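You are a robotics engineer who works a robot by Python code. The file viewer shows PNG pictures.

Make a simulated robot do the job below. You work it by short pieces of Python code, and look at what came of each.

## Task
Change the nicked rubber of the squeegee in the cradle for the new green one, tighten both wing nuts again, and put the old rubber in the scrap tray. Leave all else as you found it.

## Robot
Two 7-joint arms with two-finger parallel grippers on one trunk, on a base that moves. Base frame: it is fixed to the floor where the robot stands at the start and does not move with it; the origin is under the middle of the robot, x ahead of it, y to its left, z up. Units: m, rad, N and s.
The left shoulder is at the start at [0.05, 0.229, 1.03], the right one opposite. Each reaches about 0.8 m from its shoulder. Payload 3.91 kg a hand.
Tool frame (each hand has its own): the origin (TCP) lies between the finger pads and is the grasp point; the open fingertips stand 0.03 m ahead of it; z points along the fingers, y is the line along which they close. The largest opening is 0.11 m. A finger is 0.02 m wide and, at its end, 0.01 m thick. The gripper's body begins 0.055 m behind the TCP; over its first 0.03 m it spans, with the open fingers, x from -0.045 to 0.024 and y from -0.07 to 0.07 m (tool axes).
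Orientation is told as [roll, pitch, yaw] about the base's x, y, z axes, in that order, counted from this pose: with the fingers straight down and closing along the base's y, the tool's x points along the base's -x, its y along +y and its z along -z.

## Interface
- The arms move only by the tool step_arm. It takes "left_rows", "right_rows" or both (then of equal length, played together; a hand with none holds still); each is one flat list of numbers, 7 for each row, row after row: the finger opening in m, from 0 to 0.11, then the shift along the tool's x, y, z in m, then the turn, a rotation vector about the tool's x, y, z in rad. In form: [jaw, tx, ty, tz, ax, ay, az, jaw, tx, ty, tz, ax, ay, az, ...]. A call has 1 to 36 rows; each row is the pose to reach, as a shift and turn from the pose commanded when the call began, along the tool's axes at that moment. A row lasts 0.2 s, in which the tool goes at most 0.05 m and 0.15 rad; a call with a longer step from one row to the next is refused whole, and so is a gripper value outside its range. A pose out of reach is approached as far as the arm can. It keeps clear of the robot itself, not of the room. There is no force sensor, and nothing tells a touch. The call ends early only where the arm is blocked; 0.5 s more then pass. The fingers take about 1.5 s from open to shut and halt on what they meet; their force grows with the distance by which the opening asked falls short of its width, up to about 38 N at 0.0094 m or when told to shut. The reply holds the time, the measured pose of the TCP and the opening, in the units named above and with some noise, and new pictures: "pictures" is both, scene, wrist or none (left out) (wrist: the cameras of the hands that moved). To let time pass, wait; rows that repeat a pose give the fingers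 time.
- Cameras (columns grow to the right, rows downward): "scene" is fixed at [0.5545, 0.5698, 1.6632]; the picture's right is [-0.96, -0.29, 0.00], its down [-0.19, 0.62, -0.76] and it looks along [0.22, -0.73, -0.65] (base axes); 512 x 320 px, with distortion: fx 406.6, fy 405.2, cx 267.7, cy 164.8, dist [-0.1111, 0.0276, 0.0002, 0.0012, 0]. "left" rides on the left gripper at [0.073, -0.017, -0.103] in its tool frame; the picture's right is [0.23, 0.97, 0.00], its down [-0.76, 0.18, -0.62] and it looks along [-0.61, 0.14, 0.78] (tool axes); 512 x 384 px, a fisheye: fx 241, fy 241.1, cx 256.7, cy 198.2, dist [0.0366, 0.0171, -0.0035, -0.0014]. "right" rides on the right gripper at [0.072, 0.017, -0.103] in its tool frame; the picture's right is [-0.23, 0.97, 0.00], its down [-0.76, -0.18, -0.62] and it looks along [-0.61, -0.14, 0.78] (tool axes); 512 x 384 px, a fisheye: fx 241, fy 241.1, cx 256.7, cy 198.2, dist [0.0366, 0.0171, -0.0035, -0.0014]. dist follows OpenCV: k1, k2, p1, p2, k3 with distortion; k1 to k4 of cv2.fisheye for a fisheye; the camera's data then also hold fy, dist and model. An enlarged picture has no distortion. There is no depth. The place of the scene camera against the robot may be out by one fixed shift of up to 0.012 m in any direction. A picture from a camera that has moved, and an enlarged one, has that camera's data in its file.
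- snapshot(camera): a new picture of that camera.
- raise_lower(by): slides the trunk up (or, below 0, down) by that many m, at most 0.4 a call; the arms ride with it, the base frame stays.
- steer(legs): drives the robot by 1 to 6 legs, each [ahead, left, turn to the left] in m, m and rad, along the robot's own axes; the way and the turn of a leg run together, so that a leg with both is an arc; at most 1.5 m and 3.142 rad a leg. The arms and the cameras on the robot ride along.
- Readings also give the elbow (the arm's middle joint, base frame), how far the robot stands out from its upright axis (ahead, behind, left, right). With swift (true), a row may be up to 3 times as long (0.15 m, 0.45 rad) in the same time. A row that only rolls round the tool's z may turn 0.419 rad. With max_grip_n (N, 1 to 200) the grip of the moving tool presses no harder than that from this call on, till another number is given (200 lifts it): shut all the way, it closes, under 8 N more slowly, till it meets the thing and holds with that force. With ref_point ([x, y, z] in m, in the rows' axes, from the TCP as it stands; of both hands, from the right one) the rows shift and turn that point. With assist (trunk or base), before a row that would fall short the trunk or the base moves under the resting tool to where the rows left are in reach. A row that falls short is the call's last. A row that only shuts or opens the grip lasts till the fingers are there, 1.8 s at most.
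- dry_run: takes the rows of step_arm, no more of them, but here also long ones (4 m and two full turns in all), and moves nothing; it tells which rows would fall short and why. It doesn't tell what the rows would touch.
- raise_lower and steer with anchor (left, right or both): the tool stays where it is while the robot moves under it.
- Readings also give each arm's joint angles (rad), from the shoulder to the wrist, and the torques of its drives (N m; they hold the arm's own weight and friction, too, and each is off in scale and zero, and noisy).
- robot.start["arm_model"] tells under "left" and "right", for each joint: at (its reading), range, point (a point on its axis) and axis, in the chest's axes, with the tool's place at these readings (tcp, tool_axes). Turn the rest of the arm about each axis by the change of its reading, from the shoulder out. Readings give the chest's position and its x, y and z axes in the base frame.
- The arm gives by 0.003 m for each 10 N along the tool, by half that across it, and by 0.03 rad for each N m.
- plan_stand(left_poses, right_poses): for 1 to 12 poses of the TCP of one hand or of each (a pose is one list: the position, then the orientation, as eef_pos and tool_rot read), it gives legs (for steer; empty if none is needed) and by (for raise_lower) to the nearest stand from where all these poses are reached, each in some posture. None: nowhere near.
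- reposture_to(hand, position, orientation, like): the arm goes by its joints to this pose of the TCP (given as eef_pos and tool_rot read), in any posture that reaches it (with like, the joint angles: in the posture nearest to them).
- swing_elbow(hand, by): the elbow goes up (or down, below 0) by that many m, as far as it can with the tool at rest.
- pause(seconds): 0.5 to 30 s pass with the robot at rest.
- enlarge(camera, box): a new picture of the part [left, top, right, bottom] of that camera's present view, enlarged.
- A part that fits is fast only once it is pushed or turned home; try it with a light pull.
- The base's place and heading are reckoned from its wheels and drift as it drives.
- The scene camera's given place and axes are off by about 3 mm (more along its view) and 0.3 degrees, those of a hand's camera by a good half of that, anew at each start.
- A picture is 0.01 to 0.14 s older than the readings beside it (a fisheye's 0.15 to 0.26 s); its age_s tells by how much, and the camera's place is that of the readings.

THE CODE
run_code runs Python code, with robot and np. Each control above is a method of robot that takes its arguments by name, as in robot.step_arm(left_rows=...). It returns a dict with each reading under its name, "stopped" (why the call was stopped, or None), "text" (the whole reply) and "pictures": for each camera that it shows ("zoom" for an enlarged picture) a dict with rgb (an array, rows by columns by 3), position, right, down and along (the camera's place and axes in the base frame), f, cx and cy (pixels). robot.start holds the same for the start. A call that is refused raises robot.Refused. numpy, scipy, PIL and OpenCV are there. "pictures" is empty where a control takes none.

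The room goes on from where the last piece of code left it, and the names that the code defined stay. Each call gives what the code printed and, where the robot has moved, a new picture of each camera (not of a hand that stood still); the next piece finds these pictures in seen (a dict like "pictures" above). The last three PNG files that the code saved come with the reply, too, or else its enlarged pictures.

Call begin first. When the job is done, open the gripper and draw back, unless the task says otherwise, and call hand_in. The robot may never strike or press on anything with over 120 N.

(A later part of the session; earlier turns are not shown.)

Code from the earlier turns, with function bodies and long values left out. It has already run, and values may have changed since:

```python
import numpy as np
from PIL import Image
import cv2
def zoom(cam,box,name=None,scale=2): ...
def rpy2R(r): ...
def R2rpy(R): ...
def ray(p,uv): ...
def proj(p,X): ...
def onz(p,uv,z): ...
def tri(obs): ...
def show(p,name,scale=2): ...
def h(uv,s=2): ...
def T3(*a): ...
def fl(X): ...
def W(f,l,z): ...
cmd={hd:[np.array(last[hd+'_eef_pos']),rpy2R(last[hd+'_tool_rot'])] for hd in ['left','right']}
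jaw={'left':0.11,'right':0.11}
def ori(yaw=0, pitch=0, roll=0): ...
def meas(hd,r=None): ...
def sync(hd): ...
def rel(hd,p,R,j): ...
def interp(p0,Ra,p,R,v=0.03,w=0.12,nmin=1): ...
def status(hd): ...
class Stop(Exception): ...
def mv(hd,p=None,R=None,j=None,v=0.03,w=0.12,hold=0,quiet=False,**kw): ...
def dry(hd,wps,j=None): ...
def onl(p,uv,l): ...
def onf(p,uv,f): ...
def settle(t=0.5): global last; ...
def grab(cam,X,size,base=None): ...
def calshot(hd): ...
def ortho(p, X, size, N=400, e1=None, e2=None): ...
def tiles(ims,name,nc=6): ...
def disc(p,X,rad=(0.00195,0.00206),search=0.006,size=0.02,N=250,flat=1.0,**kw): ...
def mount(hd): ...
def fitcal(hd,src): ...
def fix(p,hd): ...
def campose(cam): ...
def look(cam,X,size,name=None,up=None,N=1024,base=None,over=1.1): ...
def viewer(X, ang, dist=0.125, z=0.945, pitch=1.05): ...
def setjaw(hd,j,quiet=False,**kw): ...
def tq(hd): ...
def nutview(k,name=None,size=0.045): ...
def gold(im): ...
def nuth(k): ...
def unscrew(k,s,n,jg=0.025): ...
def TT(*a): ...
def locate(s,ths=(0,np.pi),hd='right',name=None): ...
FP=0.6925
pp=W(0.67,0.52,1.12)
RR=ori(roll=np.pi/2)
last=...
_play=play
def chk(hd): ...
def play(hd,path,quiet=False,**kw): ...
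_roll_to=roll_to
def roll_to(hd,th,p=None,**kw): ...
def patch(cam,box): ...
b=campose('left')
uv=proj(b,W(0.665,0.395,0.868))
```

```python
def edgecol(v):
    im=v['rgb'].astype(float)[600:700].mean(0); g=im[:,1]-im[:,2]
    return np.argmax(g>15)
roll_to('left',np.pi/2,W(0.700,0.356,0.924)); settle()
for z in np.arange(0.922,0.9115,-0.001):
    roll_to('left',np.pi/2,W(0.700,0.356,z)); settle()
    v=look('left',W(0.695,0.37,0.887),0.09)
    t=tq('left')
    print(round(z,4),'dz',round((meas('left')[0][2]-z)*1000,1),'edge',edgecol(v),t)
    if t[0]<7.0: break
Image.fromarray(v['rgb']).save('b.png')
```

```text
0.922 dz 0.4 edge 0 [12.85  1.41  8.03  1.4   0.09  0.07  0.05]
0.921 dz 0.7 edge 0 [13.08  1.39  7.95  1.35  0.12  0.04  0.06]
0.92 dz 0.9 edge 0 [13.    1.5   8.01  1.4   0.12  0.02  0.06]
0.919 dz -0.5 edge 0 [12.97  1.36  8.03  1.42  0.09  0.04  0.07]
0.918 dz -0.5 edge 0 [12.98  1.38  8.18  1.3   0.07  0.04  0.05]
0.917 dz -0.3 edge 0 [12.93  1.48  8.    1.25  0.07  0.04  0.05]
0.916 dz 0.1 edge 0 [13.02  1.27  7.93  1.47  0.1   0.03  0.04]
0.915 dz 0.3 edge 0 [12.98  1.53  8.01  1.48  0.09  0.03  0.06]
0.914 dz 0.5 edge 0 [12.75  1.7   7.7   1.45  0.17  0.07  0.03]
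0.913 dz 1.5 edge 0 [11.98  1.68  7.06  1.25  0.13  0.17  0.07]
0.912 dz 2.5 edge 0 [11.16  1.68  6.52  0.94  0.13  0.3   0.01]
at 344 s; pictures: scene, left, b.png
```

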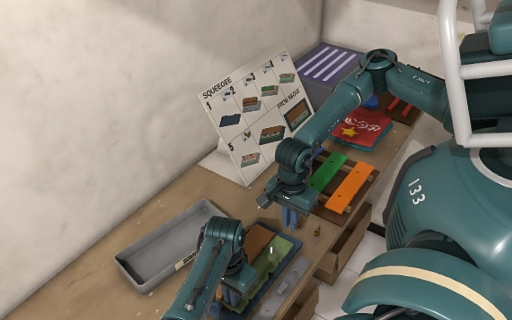

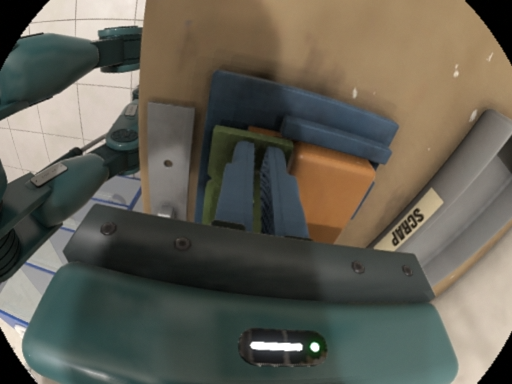

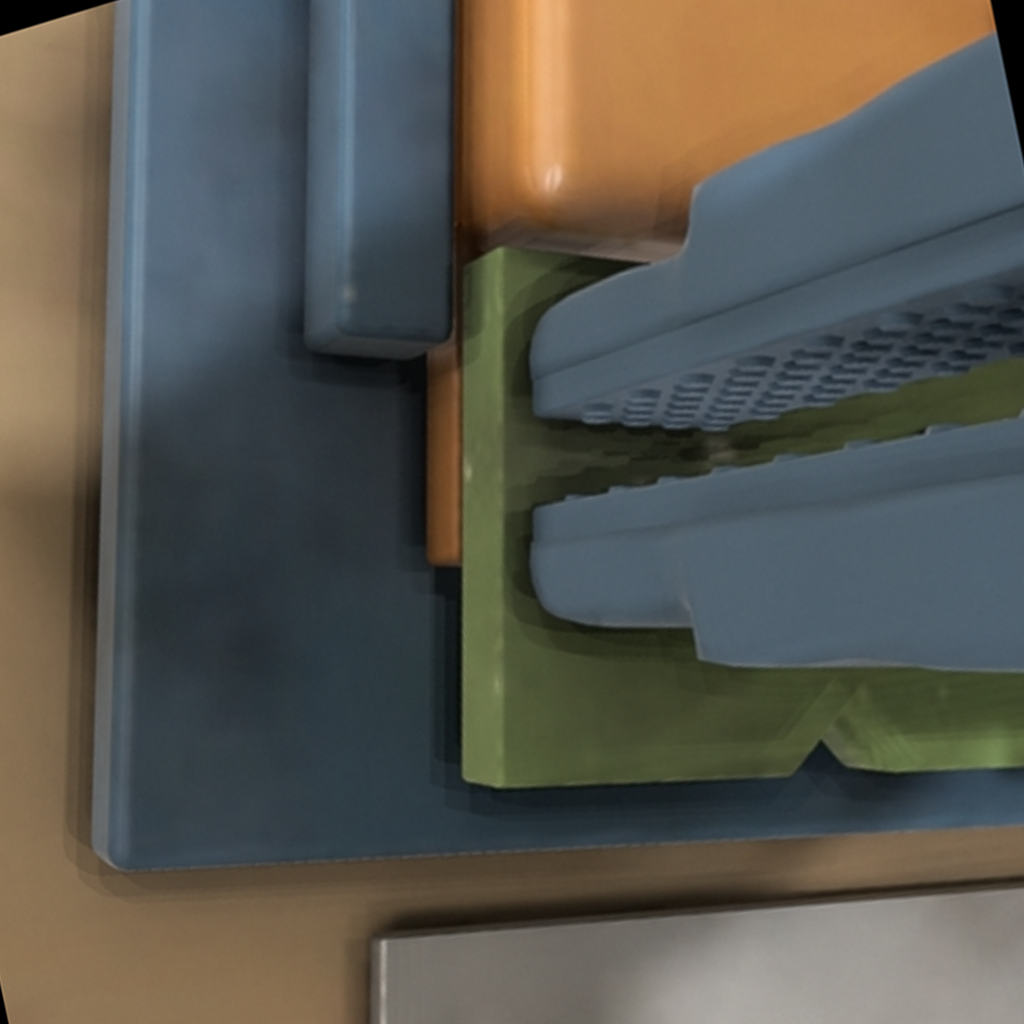

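```python
def touch(hd,th,p,z0,z1,step=0.001,thr=0.5):
    p=np.array(p); p[2]=z0+0.003; roll_to(hd,th,p); base=None
    for z in np.arange(z0,z1-1e-6,-step):
        p[2]=z; roll_to(hd,th,p.copy()); settle(); t=tq(hd); s=t[0]+t[2]
        base=s if base is None else base
        print(round(z,4),round(s-base,2),t)
        if s<base-2*thr: return z+(base-s)/1.5*0.001
        base=0.7*base+0.3*s
roll_to('left',np.pi/2,W(0.70,0.356,0.925)); roll_to('left',np.pi/2,W(FP,0.384,0.925)); roll_to('left',np.pi/2,W(FP,0.384,0.915)); roll_to('left',np.pi/2,W(FP,0.384,0.9088))
roll_to('right',np.pi/2,W(0.70,0.161,0.95)); roll_to('right',np.pi/2,W(0.70,0.161,0.93))
zr=touch('right',np.pi/2,W(0.70,0.161,0),0.919,0.910); print('right touch',zr)
vr=look('right',W(0.695,0.15,0.887),0.09,'a.png')
roll_to('right',np.pi/2,W(0.70,0.161,0.925)); roll_to('right',np.pi/2,W(FP,0.134,0.925)); roll_to('right',np.pi/2,W(FP,0.134,0.915)); roll_to('right',np.pi/2,W(FP,0.134,zr-0.0055)); settle()
status('left');status('right'); print(tq('left'),tq('right'))
vl=look('left',W(0.695,0.37,0.887),0.09,'b.png')
vr=look('right',W(0.695,0.15,0.887),0.09,'c.png')
```

```text
0.919 0.0 [10.    1.28  4.41  1.84 -0.02 -0.1  -0.07]
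0.918 -0.52 [ 9.59  1.04  4.3   1.85  0.   -0.08 -0.05]
0.917 0.02 [ 9.82  1.13  4.45  1.65 -0.01 -0.1  -0.06]
0.916 -0.03 [ 9.98  0.88  4.25  1.85  0.02 -0.07 -0.06]
0.915 -0.02 [ 9.84  1.01  4.39  1.87 -0.01 -0.13 -0.06]
0.914 -0.48 [ 9.49  0.65  4.27  0.98 -0.2  -0.6  -0.04]
0.913 -0.99 [ 9.06  0.9   4.05  0.98 -0.26 -0.81 -0.08]
0.912 -1.62 [ 8.48  0.49  3.7   0.6  -0.29 -0.95 -0.07]
right touch 0.9130814765866667
left t 358.7 cmd [0.6925 0.384  0.9088] err mm [ 1.9 -1.   0.5] rot err [0.001 0.002 0.001] w 0.0069 q [1.114, 0.756, -1.517, 1.922, 1.169, -1.443, -0.4] stop None
right t 358.7 cmd [0.6925 0.134  0.9076] err mm [-1.1 -1.2 -1.9] rot err [ 0.001  0.003 -0.   ] w 0.0083 q [1.426, 0.511, -1.908, 1.854, -1.817, 1.22, -0.152] stop None
[12.54  2.48  7.8   1.37  0.09  0.04  0.05] [ 9.7   1.42  4.29  1.91  0.   -0.08 -0.08]
at 359 s; pictures: scene, right, left, a.png, b.png, c.png
```

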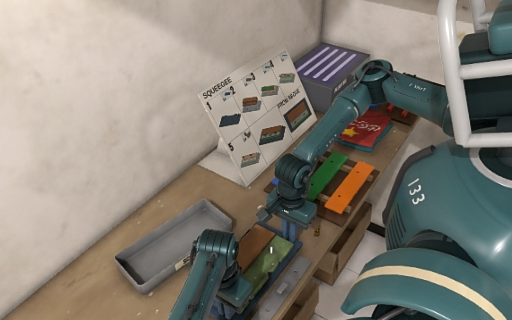

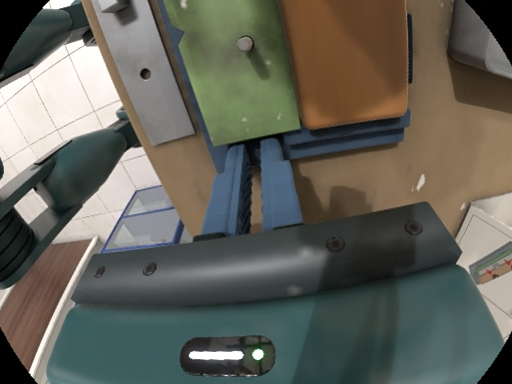

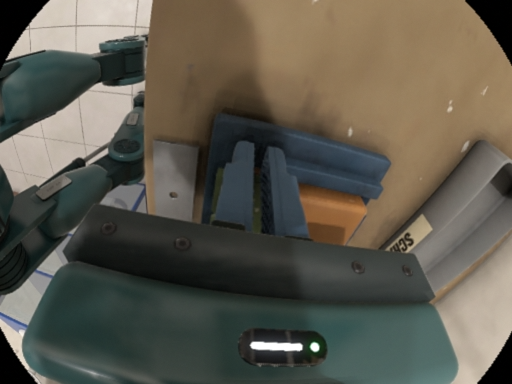

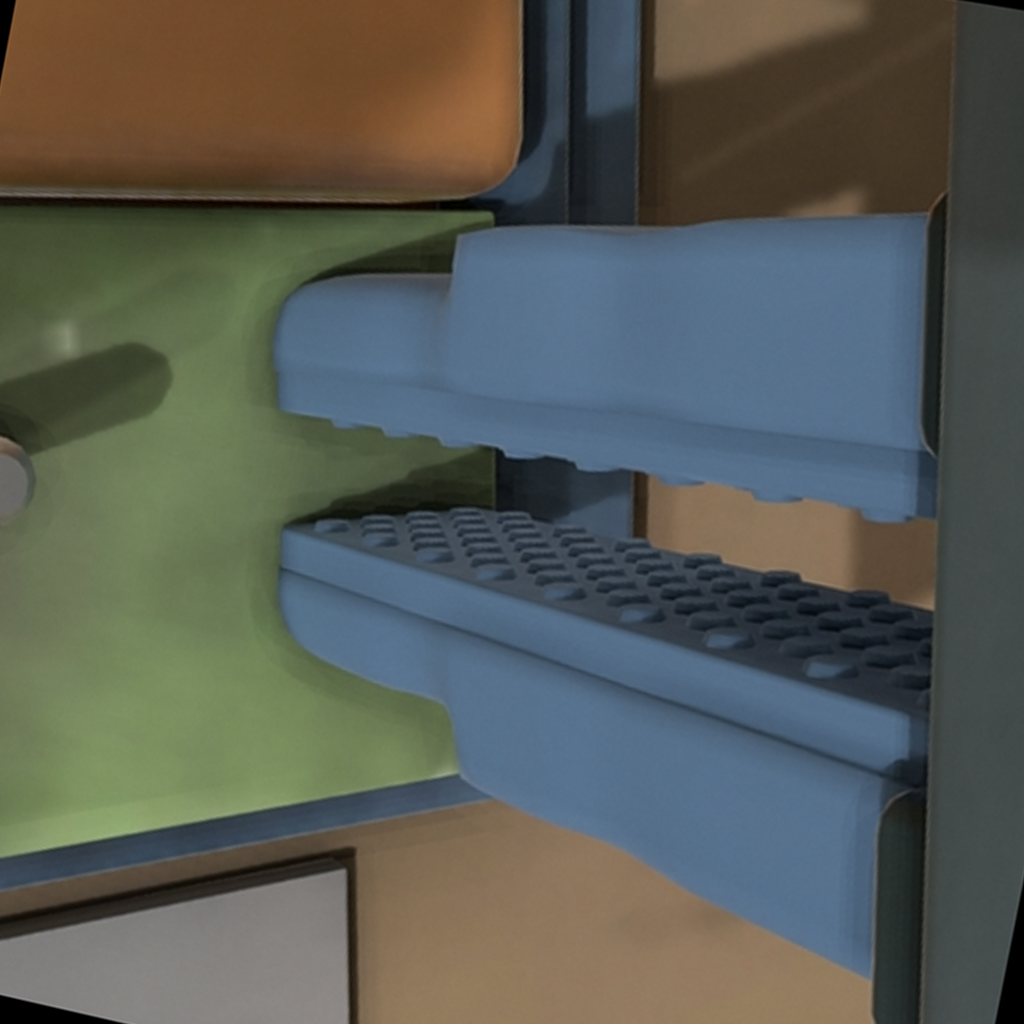

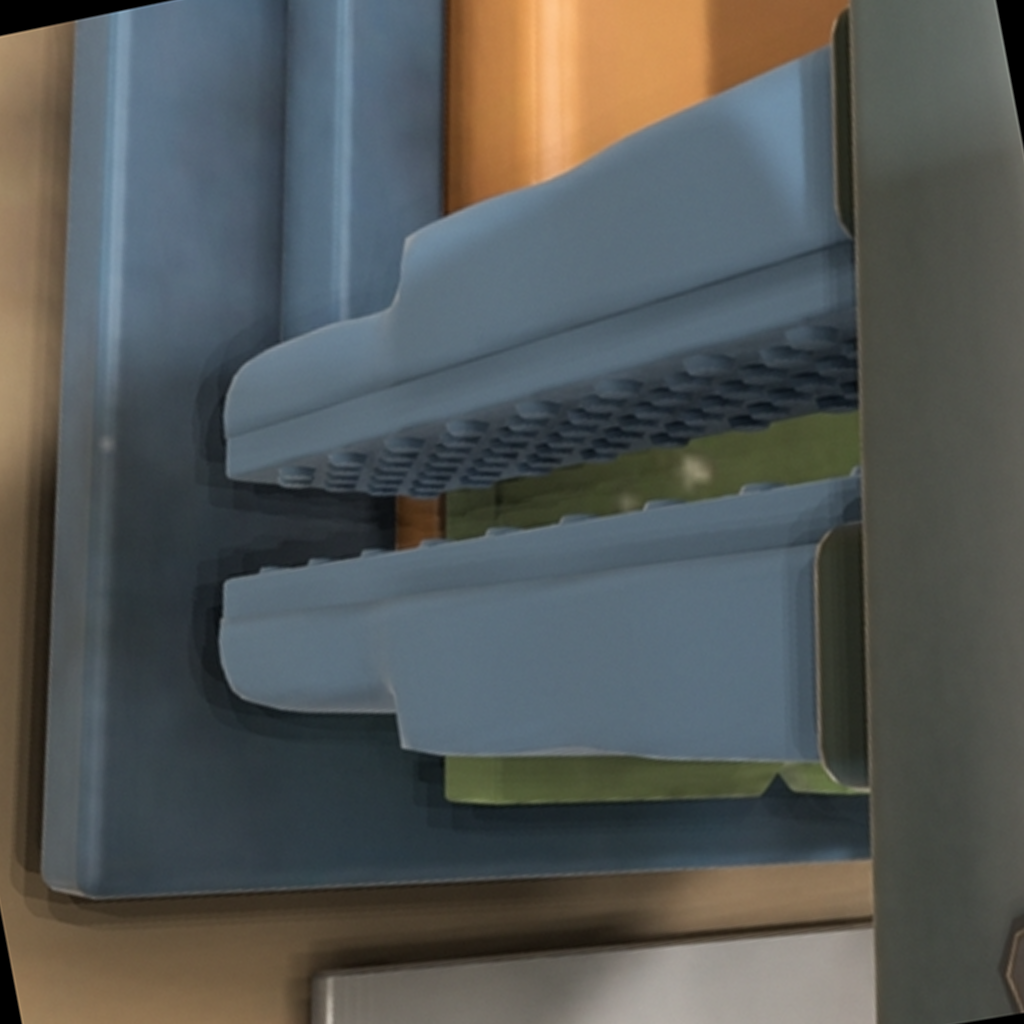

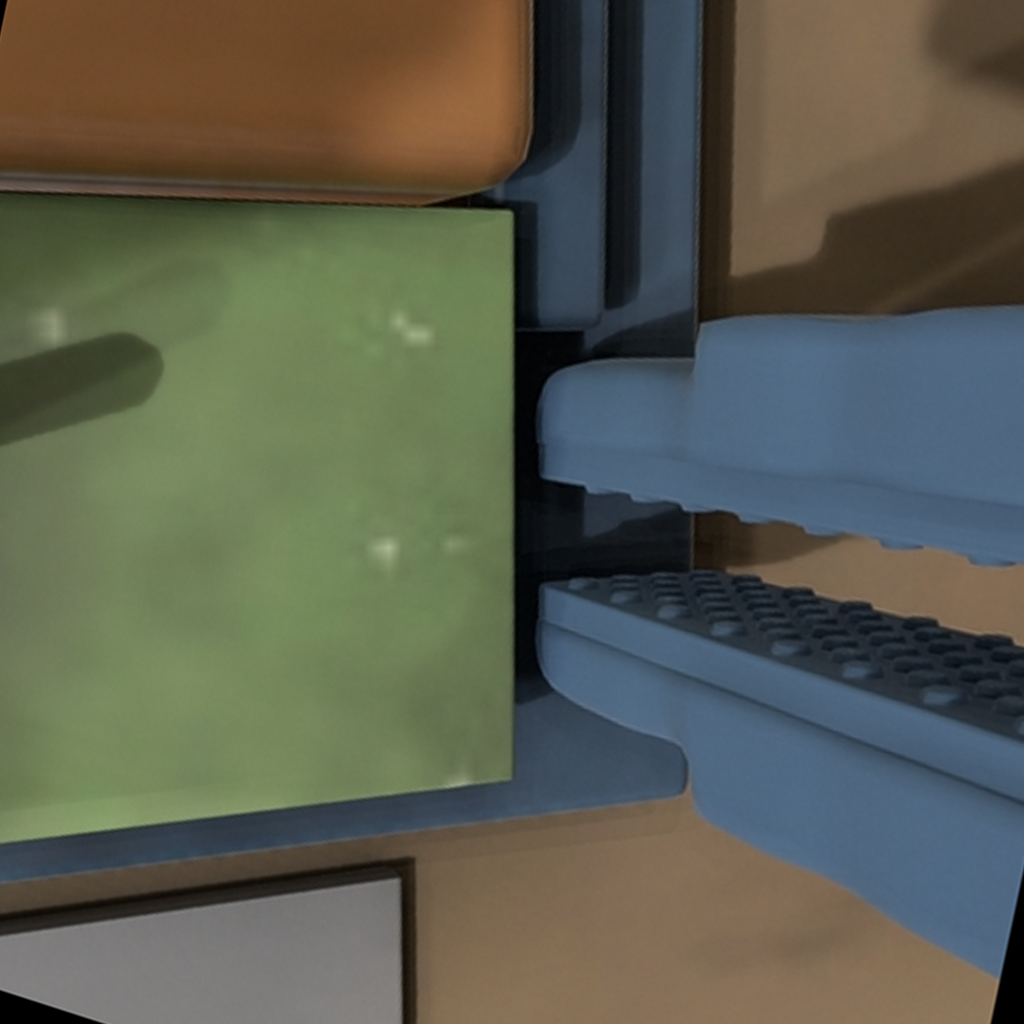

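```python
def both(pl,pr,v=0.01,hold=0):
    global last
    n=max(1,int(np.ceil(max(np.linalg.norm(pl-cmd['left'][0]),np.linalg.norm(pr-cmd['right'][0]))/v-1e-9)))
    rows={}
    for hd,p in (('left',pl),('right',pr)):
        p0,R=cmd[hd]; rows[hd+'_rows']=sum([rel(hd,p0+(p-p0)*min(i,n)/n,R,jaw[hd]) for i in range(1,n+1+hold)],[])
    last=robot.step_arm(**rows,pictures='none')
    cmd['left'][0]=np.array(pl); cmd['right'][0]=np.array(pr)
    if last['stopped']: print(last['text']); raise Stop(last['stopped'])
    chk('left');chk('right')
zl,zr=0.9090,0.9090
both(W(FP,0.384,zl+0.002),W(FP,0.134,zr+0.002)); both(W(FP,0.384,zl),W(FP,0.134,zr))
for d in [0.003,0.004,0.005,0.0057,0.0064]:
    both(W(FP,0.384-d,zl),W(FP,0.134+d,zr)); settle()
    print(d,'L',tq('left'),'R',tq('right'))
vl=look('left',W(0.695,0.37,0.887),0.09,'b.png',N=700)
vr=look('right',W(0.695,0.15,0.887),0.09,'c.png',N=700)
```

```text
0.003 L [12.33  3.02  7.9   1.46  0.06  0.07  0.05] R [ 9.52  1.45  4.08  1.98 -0.04 -0.06 -0.08]
0.004 L [12.32  1.74  7.86  1.3   0.09  0.05  0.04] R [ 9.48  0.91  4.26  2.05  0.   -0.1  -0.08]
0.005 L [12.64  2.98  7.86  1.55  0.1   0.08  0.07] R [ 9.52  1.31  4.22  2.18  0.   -0.26 -0.05]
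0.0057 L [12.5   0.    7.88  1.85  0.4   0.51  0.06] R [ 9.51  0.89  4.44  2.06 -0.02 -0.37 -0.07]
0.0064 L [12.26  0.21  8.11  1.84  0.43  0.68  0.05] R [ 9.54 -0.11  4.56  2.23 -0.01 -0.98 -0.05]
at 365 s; pictures: scene, right, left, b.png, c.png
```

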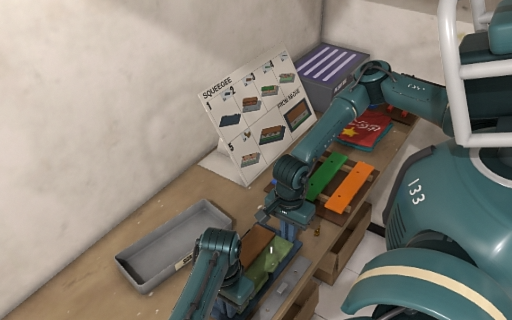

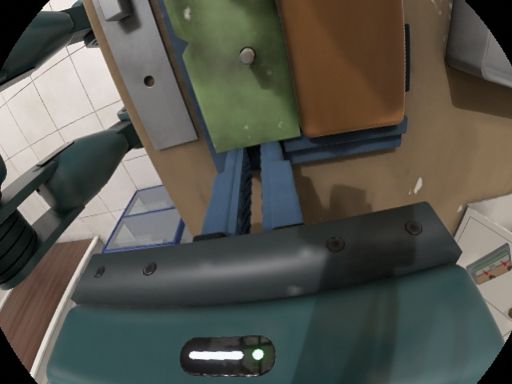

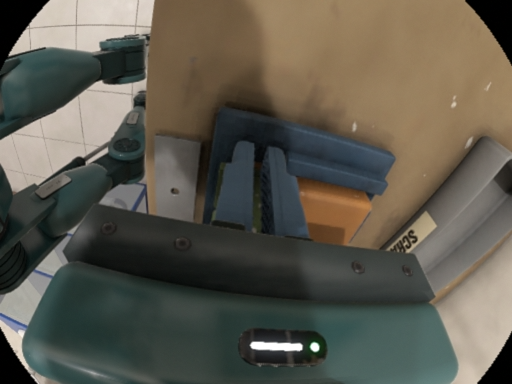

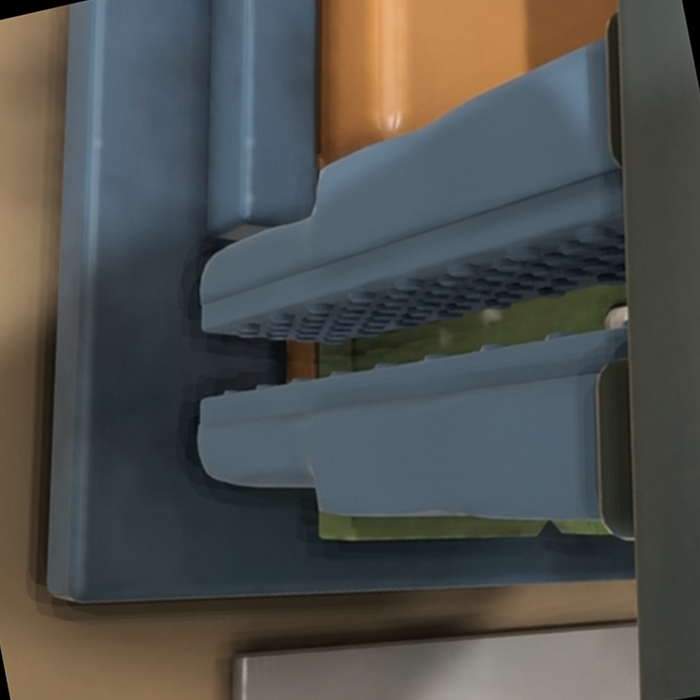

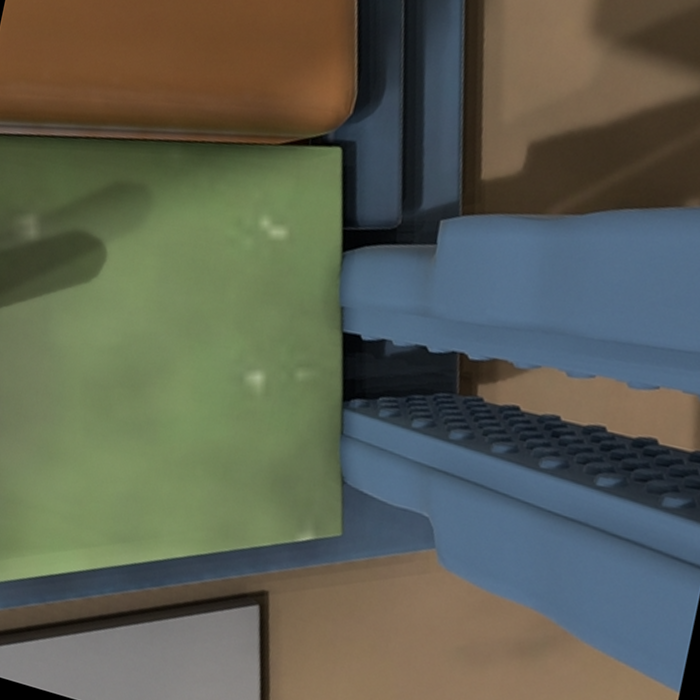

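```python
d=0.0075
def pin(f,dz,dd=None,v=0.004):
    dd=d if dd is None else dd
    both(W(f,0.384-dd,zl+dz),W(f,0.134+dd,zr+dz),v=v)
pin(FP,0); settle(); print('L',tq('left'),'R',tq('right'))
v0=look('scene',W(0.70,0.26,0.887),0.28,N=700)
for dz in [0.002,0.004,0.006]:
    pin(FP,dz); print(dz,'L',tq('left'),'R',tq('right'))
settle()
v1=look('scene',W(0.70,0.26,0.887),0.28,N=700); tiles([v0['rgb'],v1['rgb']],'a.png',2)
vl=look('left',W(0.695,0.37,0.887),0.09,'b.png',N=700)
vr=look('right',W(0.695,0.175,0.887),0.10,'c.png',N=700)
```

```text
L [12.6  -1.9   8.53  2.16  0.68  1.46  0.07] R [ 9.2  -0.77  5.08  3.17  0.06 -1.51 -0.07]
0.002 L [13.29 -1.66  9.24  2.44  0.82  1.32  0.07] R [ 9.65 -0.54  5.3   3.07  0.11 -1.43 -0.09]
0.004 L [13.09 -1.09  9.34  2.53  0.84  1.68  0.  ] R [10.37 -1.02  5.89  2.72  0.15 -1.36 -0.11]
0.006 L [12.85 -0.97  9.14  2.29  0.76  1.43  0.06] R [ 9.9  -0.94  5.69  2.63  0.15 -1.62 -0.11]
at 368 s; pictures: scene, right, left, a.png, b.png, c.png
```

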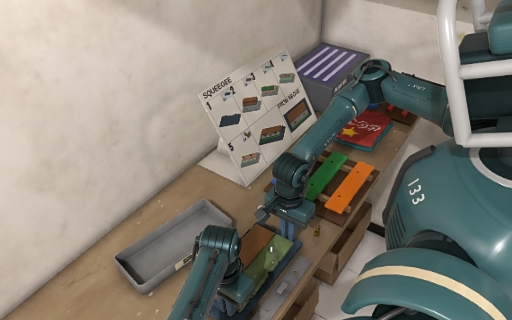

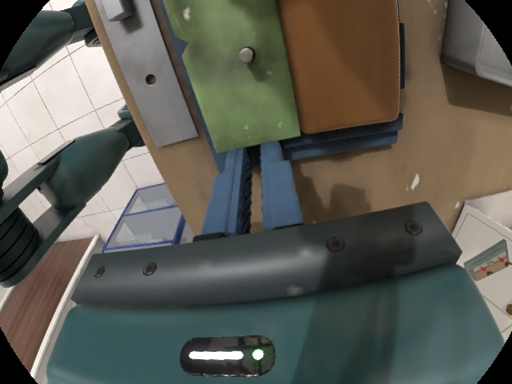

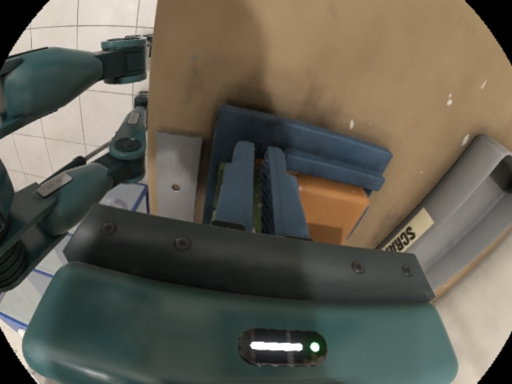

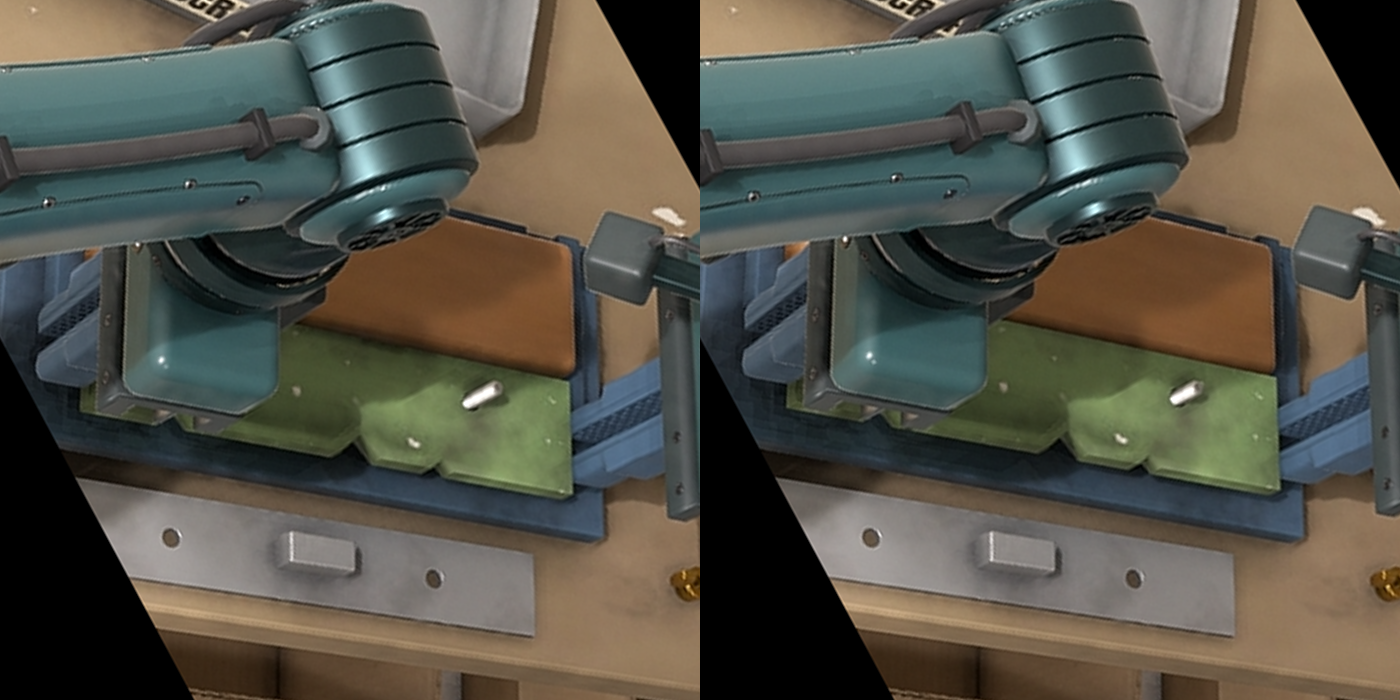

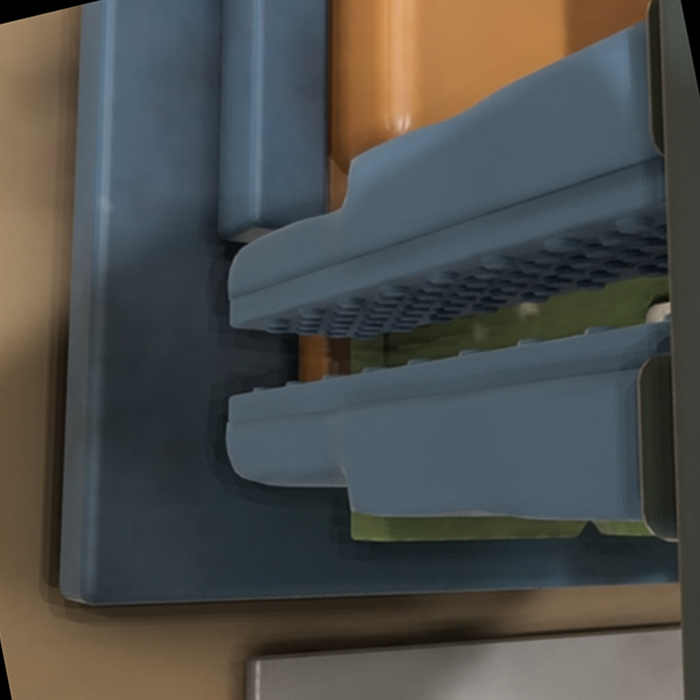

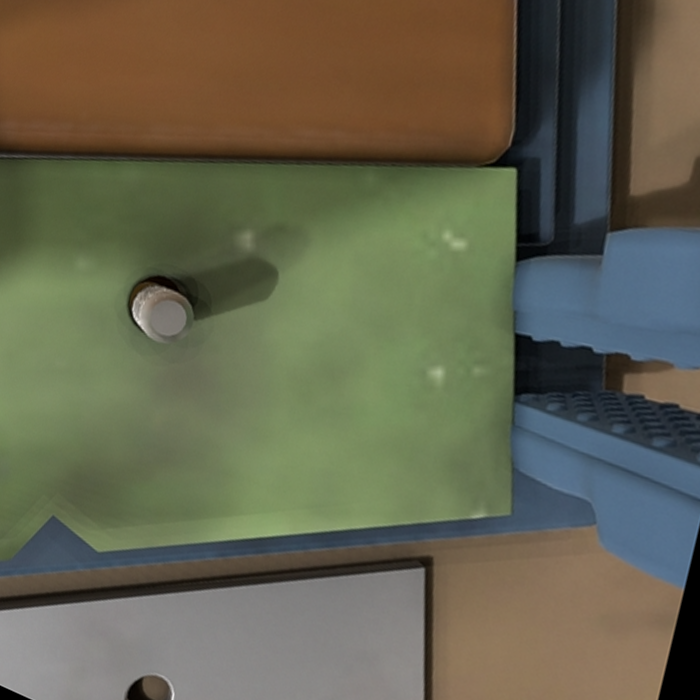

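```python
for dz in [0.010,0.015,0.020,0.026,0.032,0.037]:
    pin(FP,dz,v=0.003); t1,t2=tq('left'),tq('right'); print(dz,'L',t1,'R',t2)
    if t1[0]>15.5 or t2[0]>12.5: break
settle()
v1=look('scene',W(0.70,0.26,0.90),0.28,'a.png')
vl=look('left',W(0.695,0.37,0.91),0.09,'b.png',N=700)
vr=look('right',W(0.695,0.175,0.92),0.10,'c.png',N=700)
```

```text
0.01 L [13.13 -1.23  9.29  2.59  0.94  1.49  0.09] R [10.01 -1.18  5.63  3.57  0.13 -1.75 -0.02]
0.015 L [12.99 -1.38  9.18  2.08  0.76  1.2   0.01] R [ 9.71  0.11  5.41  2.76  0.06 -1.45 -0.02]
0.02 L [13.32 -1.68  9.1   1.86  0.8   1.21  0.03] R [ 9.98 -0.2   5.43  2.94  0.1  -1.45 -0.05]
0.026 L [13.39 -1.21  9.08  1.63  0.74  1.12 -0.01] R [ 9.63 -0.11  5.35  2.48  0.07 -1.37 -0.04]
0.032 L [12.94 -0.14  8.95  1.96  0.64  1.15  0.06] R [ 9.95  0.16  5.31  2.4   0.09 -1.35 -0.06]
0.037 L [13.24 -0.94  9.33  2.24  0.8   1.33  0.07] R [ 9.9  -0.26  5.58  2.38  0.1  -1.64 -0.08]
at 373 s; pictures: scene, right, left, a.png, b.png, c.png
```

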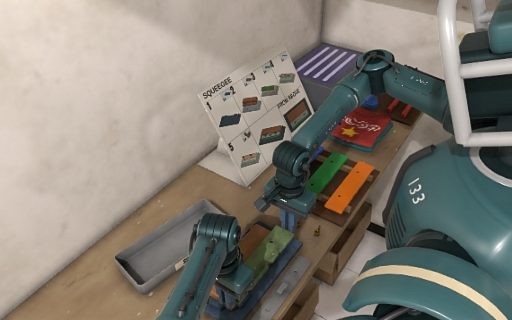

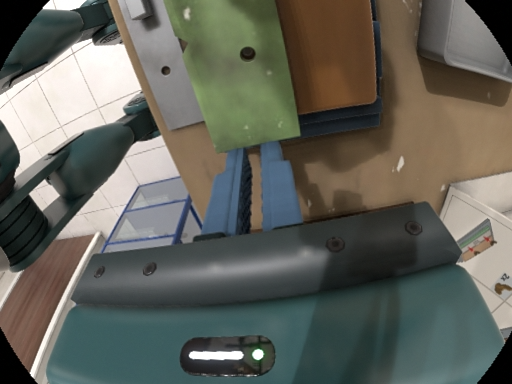

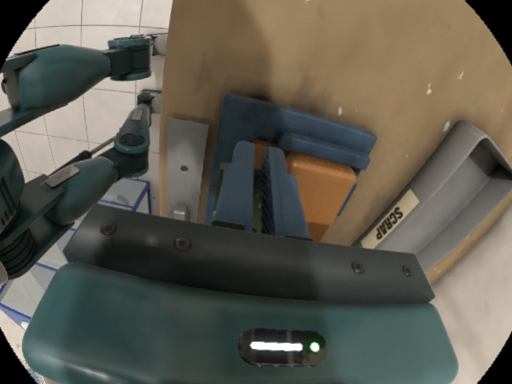

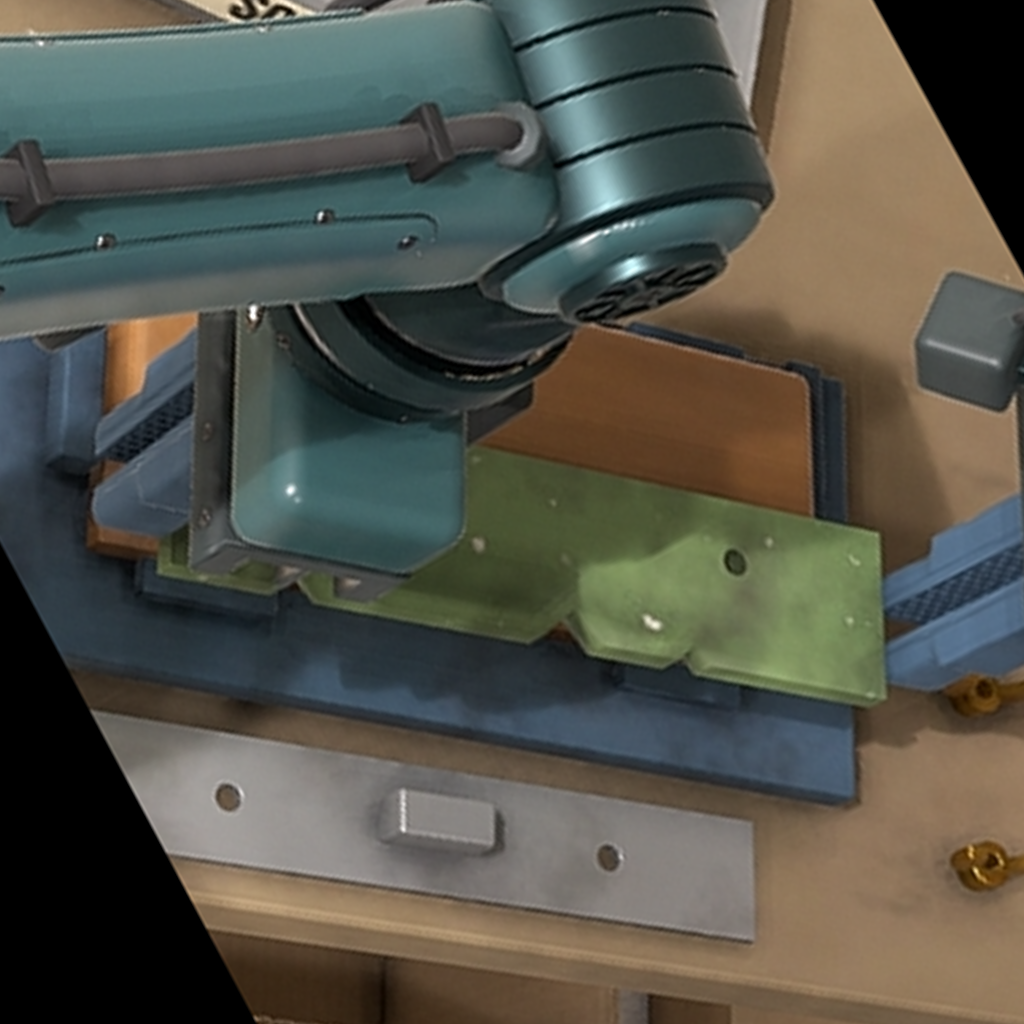

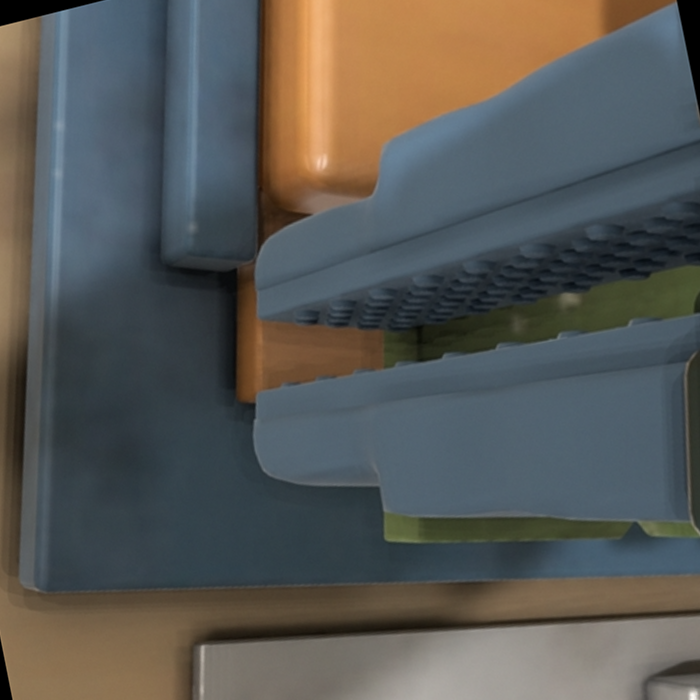

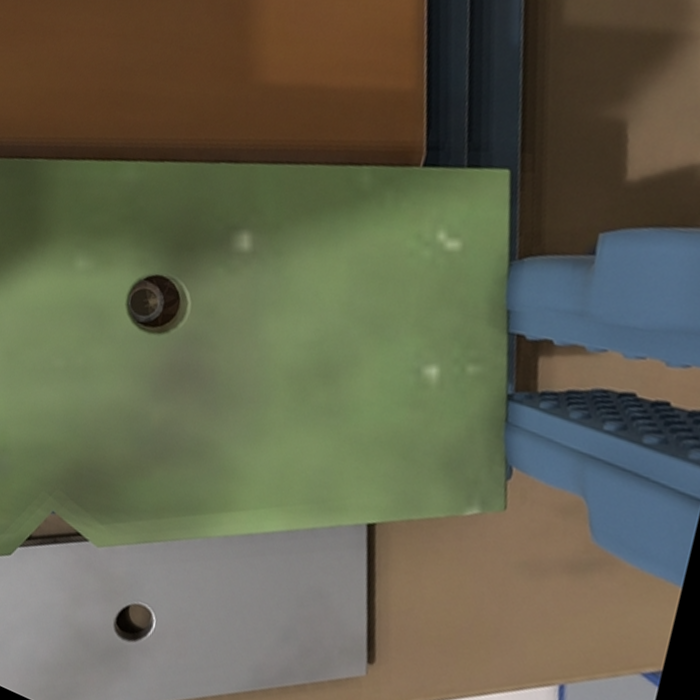

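```python
F2=FP+0.057
pin(FP,0.040); pin(F2,0.040,v=0.006); print('L',tq('left'),'R',tq('right'))
pin(F2,0.024); settle(); print('L',tq('left'),'R',tq('right'))
for dz in [0.021,0.019,0.018,0.017,0.016,0.015]:
    pin(F2,dz); settle(); t1,t2=tq('left'),tq('right'); print(dz,round(t1[0]+t1[2],2),round(t2[0]+t2[2],2),'L',t1,'R',t2)
v1=look('scene',W(0.73,0.26,0.90),0.28,'a.png')
vl=look('left',W(0.75,0.37,0.90),0.09,'b.png',N=700)
vr=look('right',W(0.75,0.175,0.90),0.10,'c.png',N=700)
```

```text
L [14.69 -2.21  9.74  1.75  0.88  1.2   0.04] R [10.68 -0.95  5.74  1.94  0.22 -1.44 -0.13]
L [15.03 -2.    9.48  2.13  1.    1.24  0.06] R [10.69 -0.99  5.72  2.49  0.22 -1.55 -0.06]
0.021 23.77 16.04 L [14.55 -1.68  9.22  1.89  0.9   1.15  0.06] R [10.53 -0.58  5.51  2.41  0.2  -1.46 -0.07]
0.019 23.83 16.32 L [14.34 -1.99  9.49  2.17  0.96  1.2   0.06] R [10.62 -0.72  5.7   2.37  0.18 -1.52 -0.06]
0.018 23.23 15.98 L [14.23 -0.85  9.    2.09  0.85  1.08  0.07] R [10.56 -0.67  5.42  2.43  0.22 -1.5  -0.01]
0.017 22.95 15.78 L [14.02 -2.37  8.93  2.38  1.12  1.27  0.04] R [10.37 -0.6   5.41  2.11  0.17 -1.51 -0.03]
0.016 21.06 14.45 L [12.88 -2.7   8.18  2.22  1.2   1.39  0.04] R [ 9.59 -0.86  4.86  2.88  0.38 -1.47 -0.04]
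0.015 19.81 13.4 L [12.09 -2.29  7.72  2.1   1.15  1.45  0.04] R [ 9.   -0.54  4.4   2.39  0.22 -1.31 -0.04]
at 384 s; pictures: scene, right, left, a.png, b.png, c.png
```

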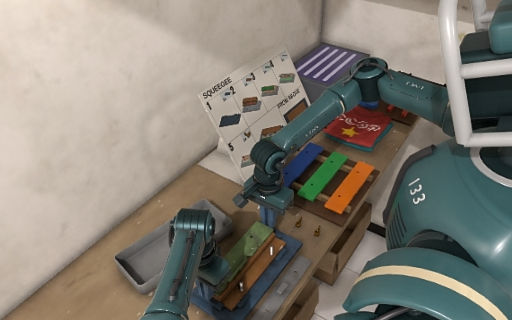

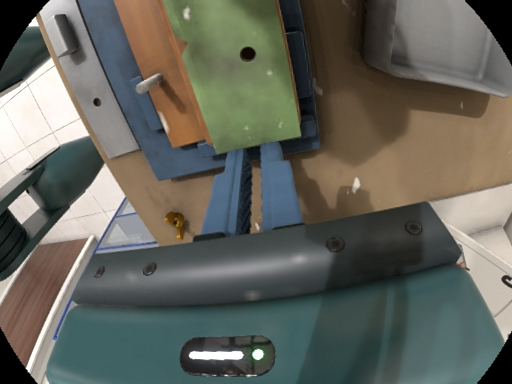

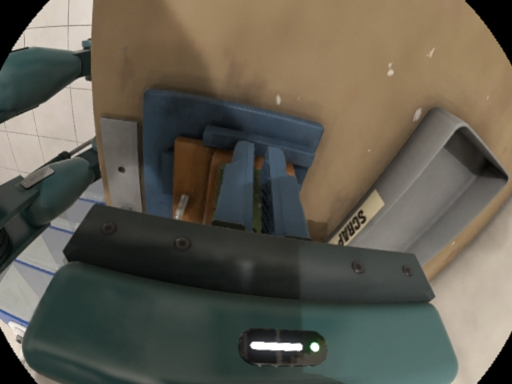

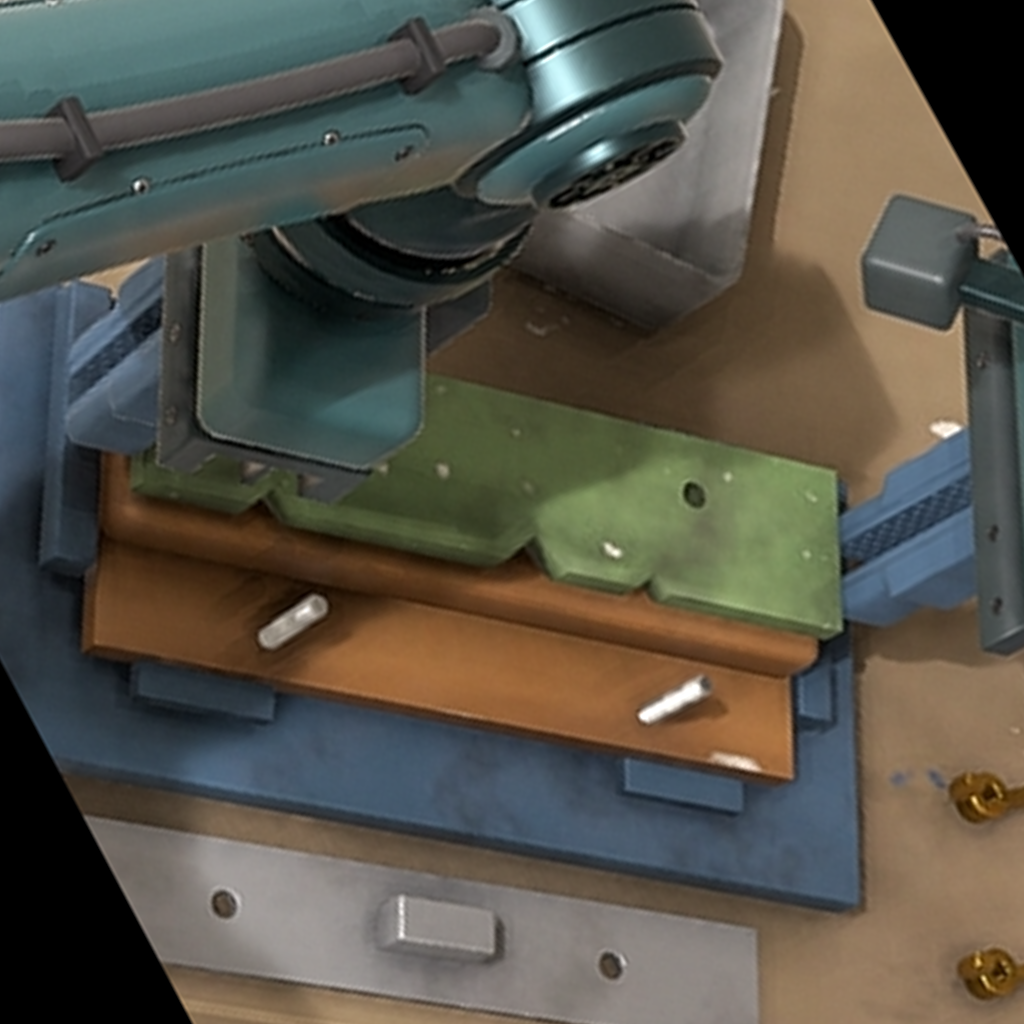

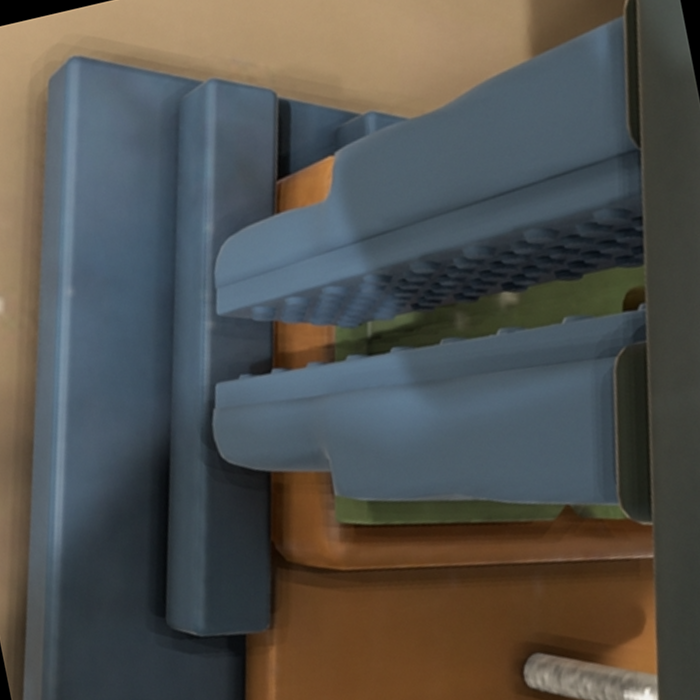

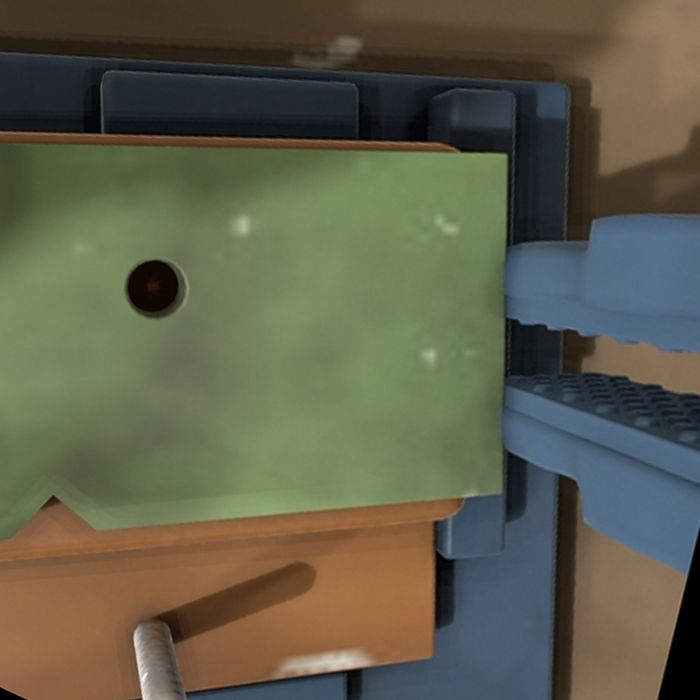

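```python
pin(F2,0.0167); pin(F2,0.0167,dd=0.0,v=0.002); pin(F2,0.08,dd=-0.005,v=0.02)
roll_to('right',0,W(0.72,0.02,1.03),j=0.075)
roll_to('left',0,W(0.80,0.36,1.05),j=0.075); settle(); status('left')
va=look('left',W(0.86,0.30,0.88),0.36,'a.png')
vs_=look('scene',W(0.86,0.30,0.88),0.36)
mv('left',W(0.84,0.28,1.05),ori(0,0.3)); settle()
vb=look('left',W(0.86,0.30,0.88),0.36,'b.png')
```

```text
left t 393.1 cmd [0.8  0.36 1.05] err mm [ 0.5 -0.7  0. ] rot err [ 0.001 -0.001  0.002] w 0.0747 q [1.337, 0.536, -1.283, 1.569, 1.365, -1.733, 0.979] stop None
left t 394.1 cmd [0.84 0.28 1.05] err mm [-1.5  0.3  0.9] rot err [-0.001 -0.002  0.003] w 0.0747 q [1.361, 0.354, -1.36, 1.539, 1.094, -1.573, 1.126] stop None
at 395 s; pictures: scene, right, left, a.png, b.png
```

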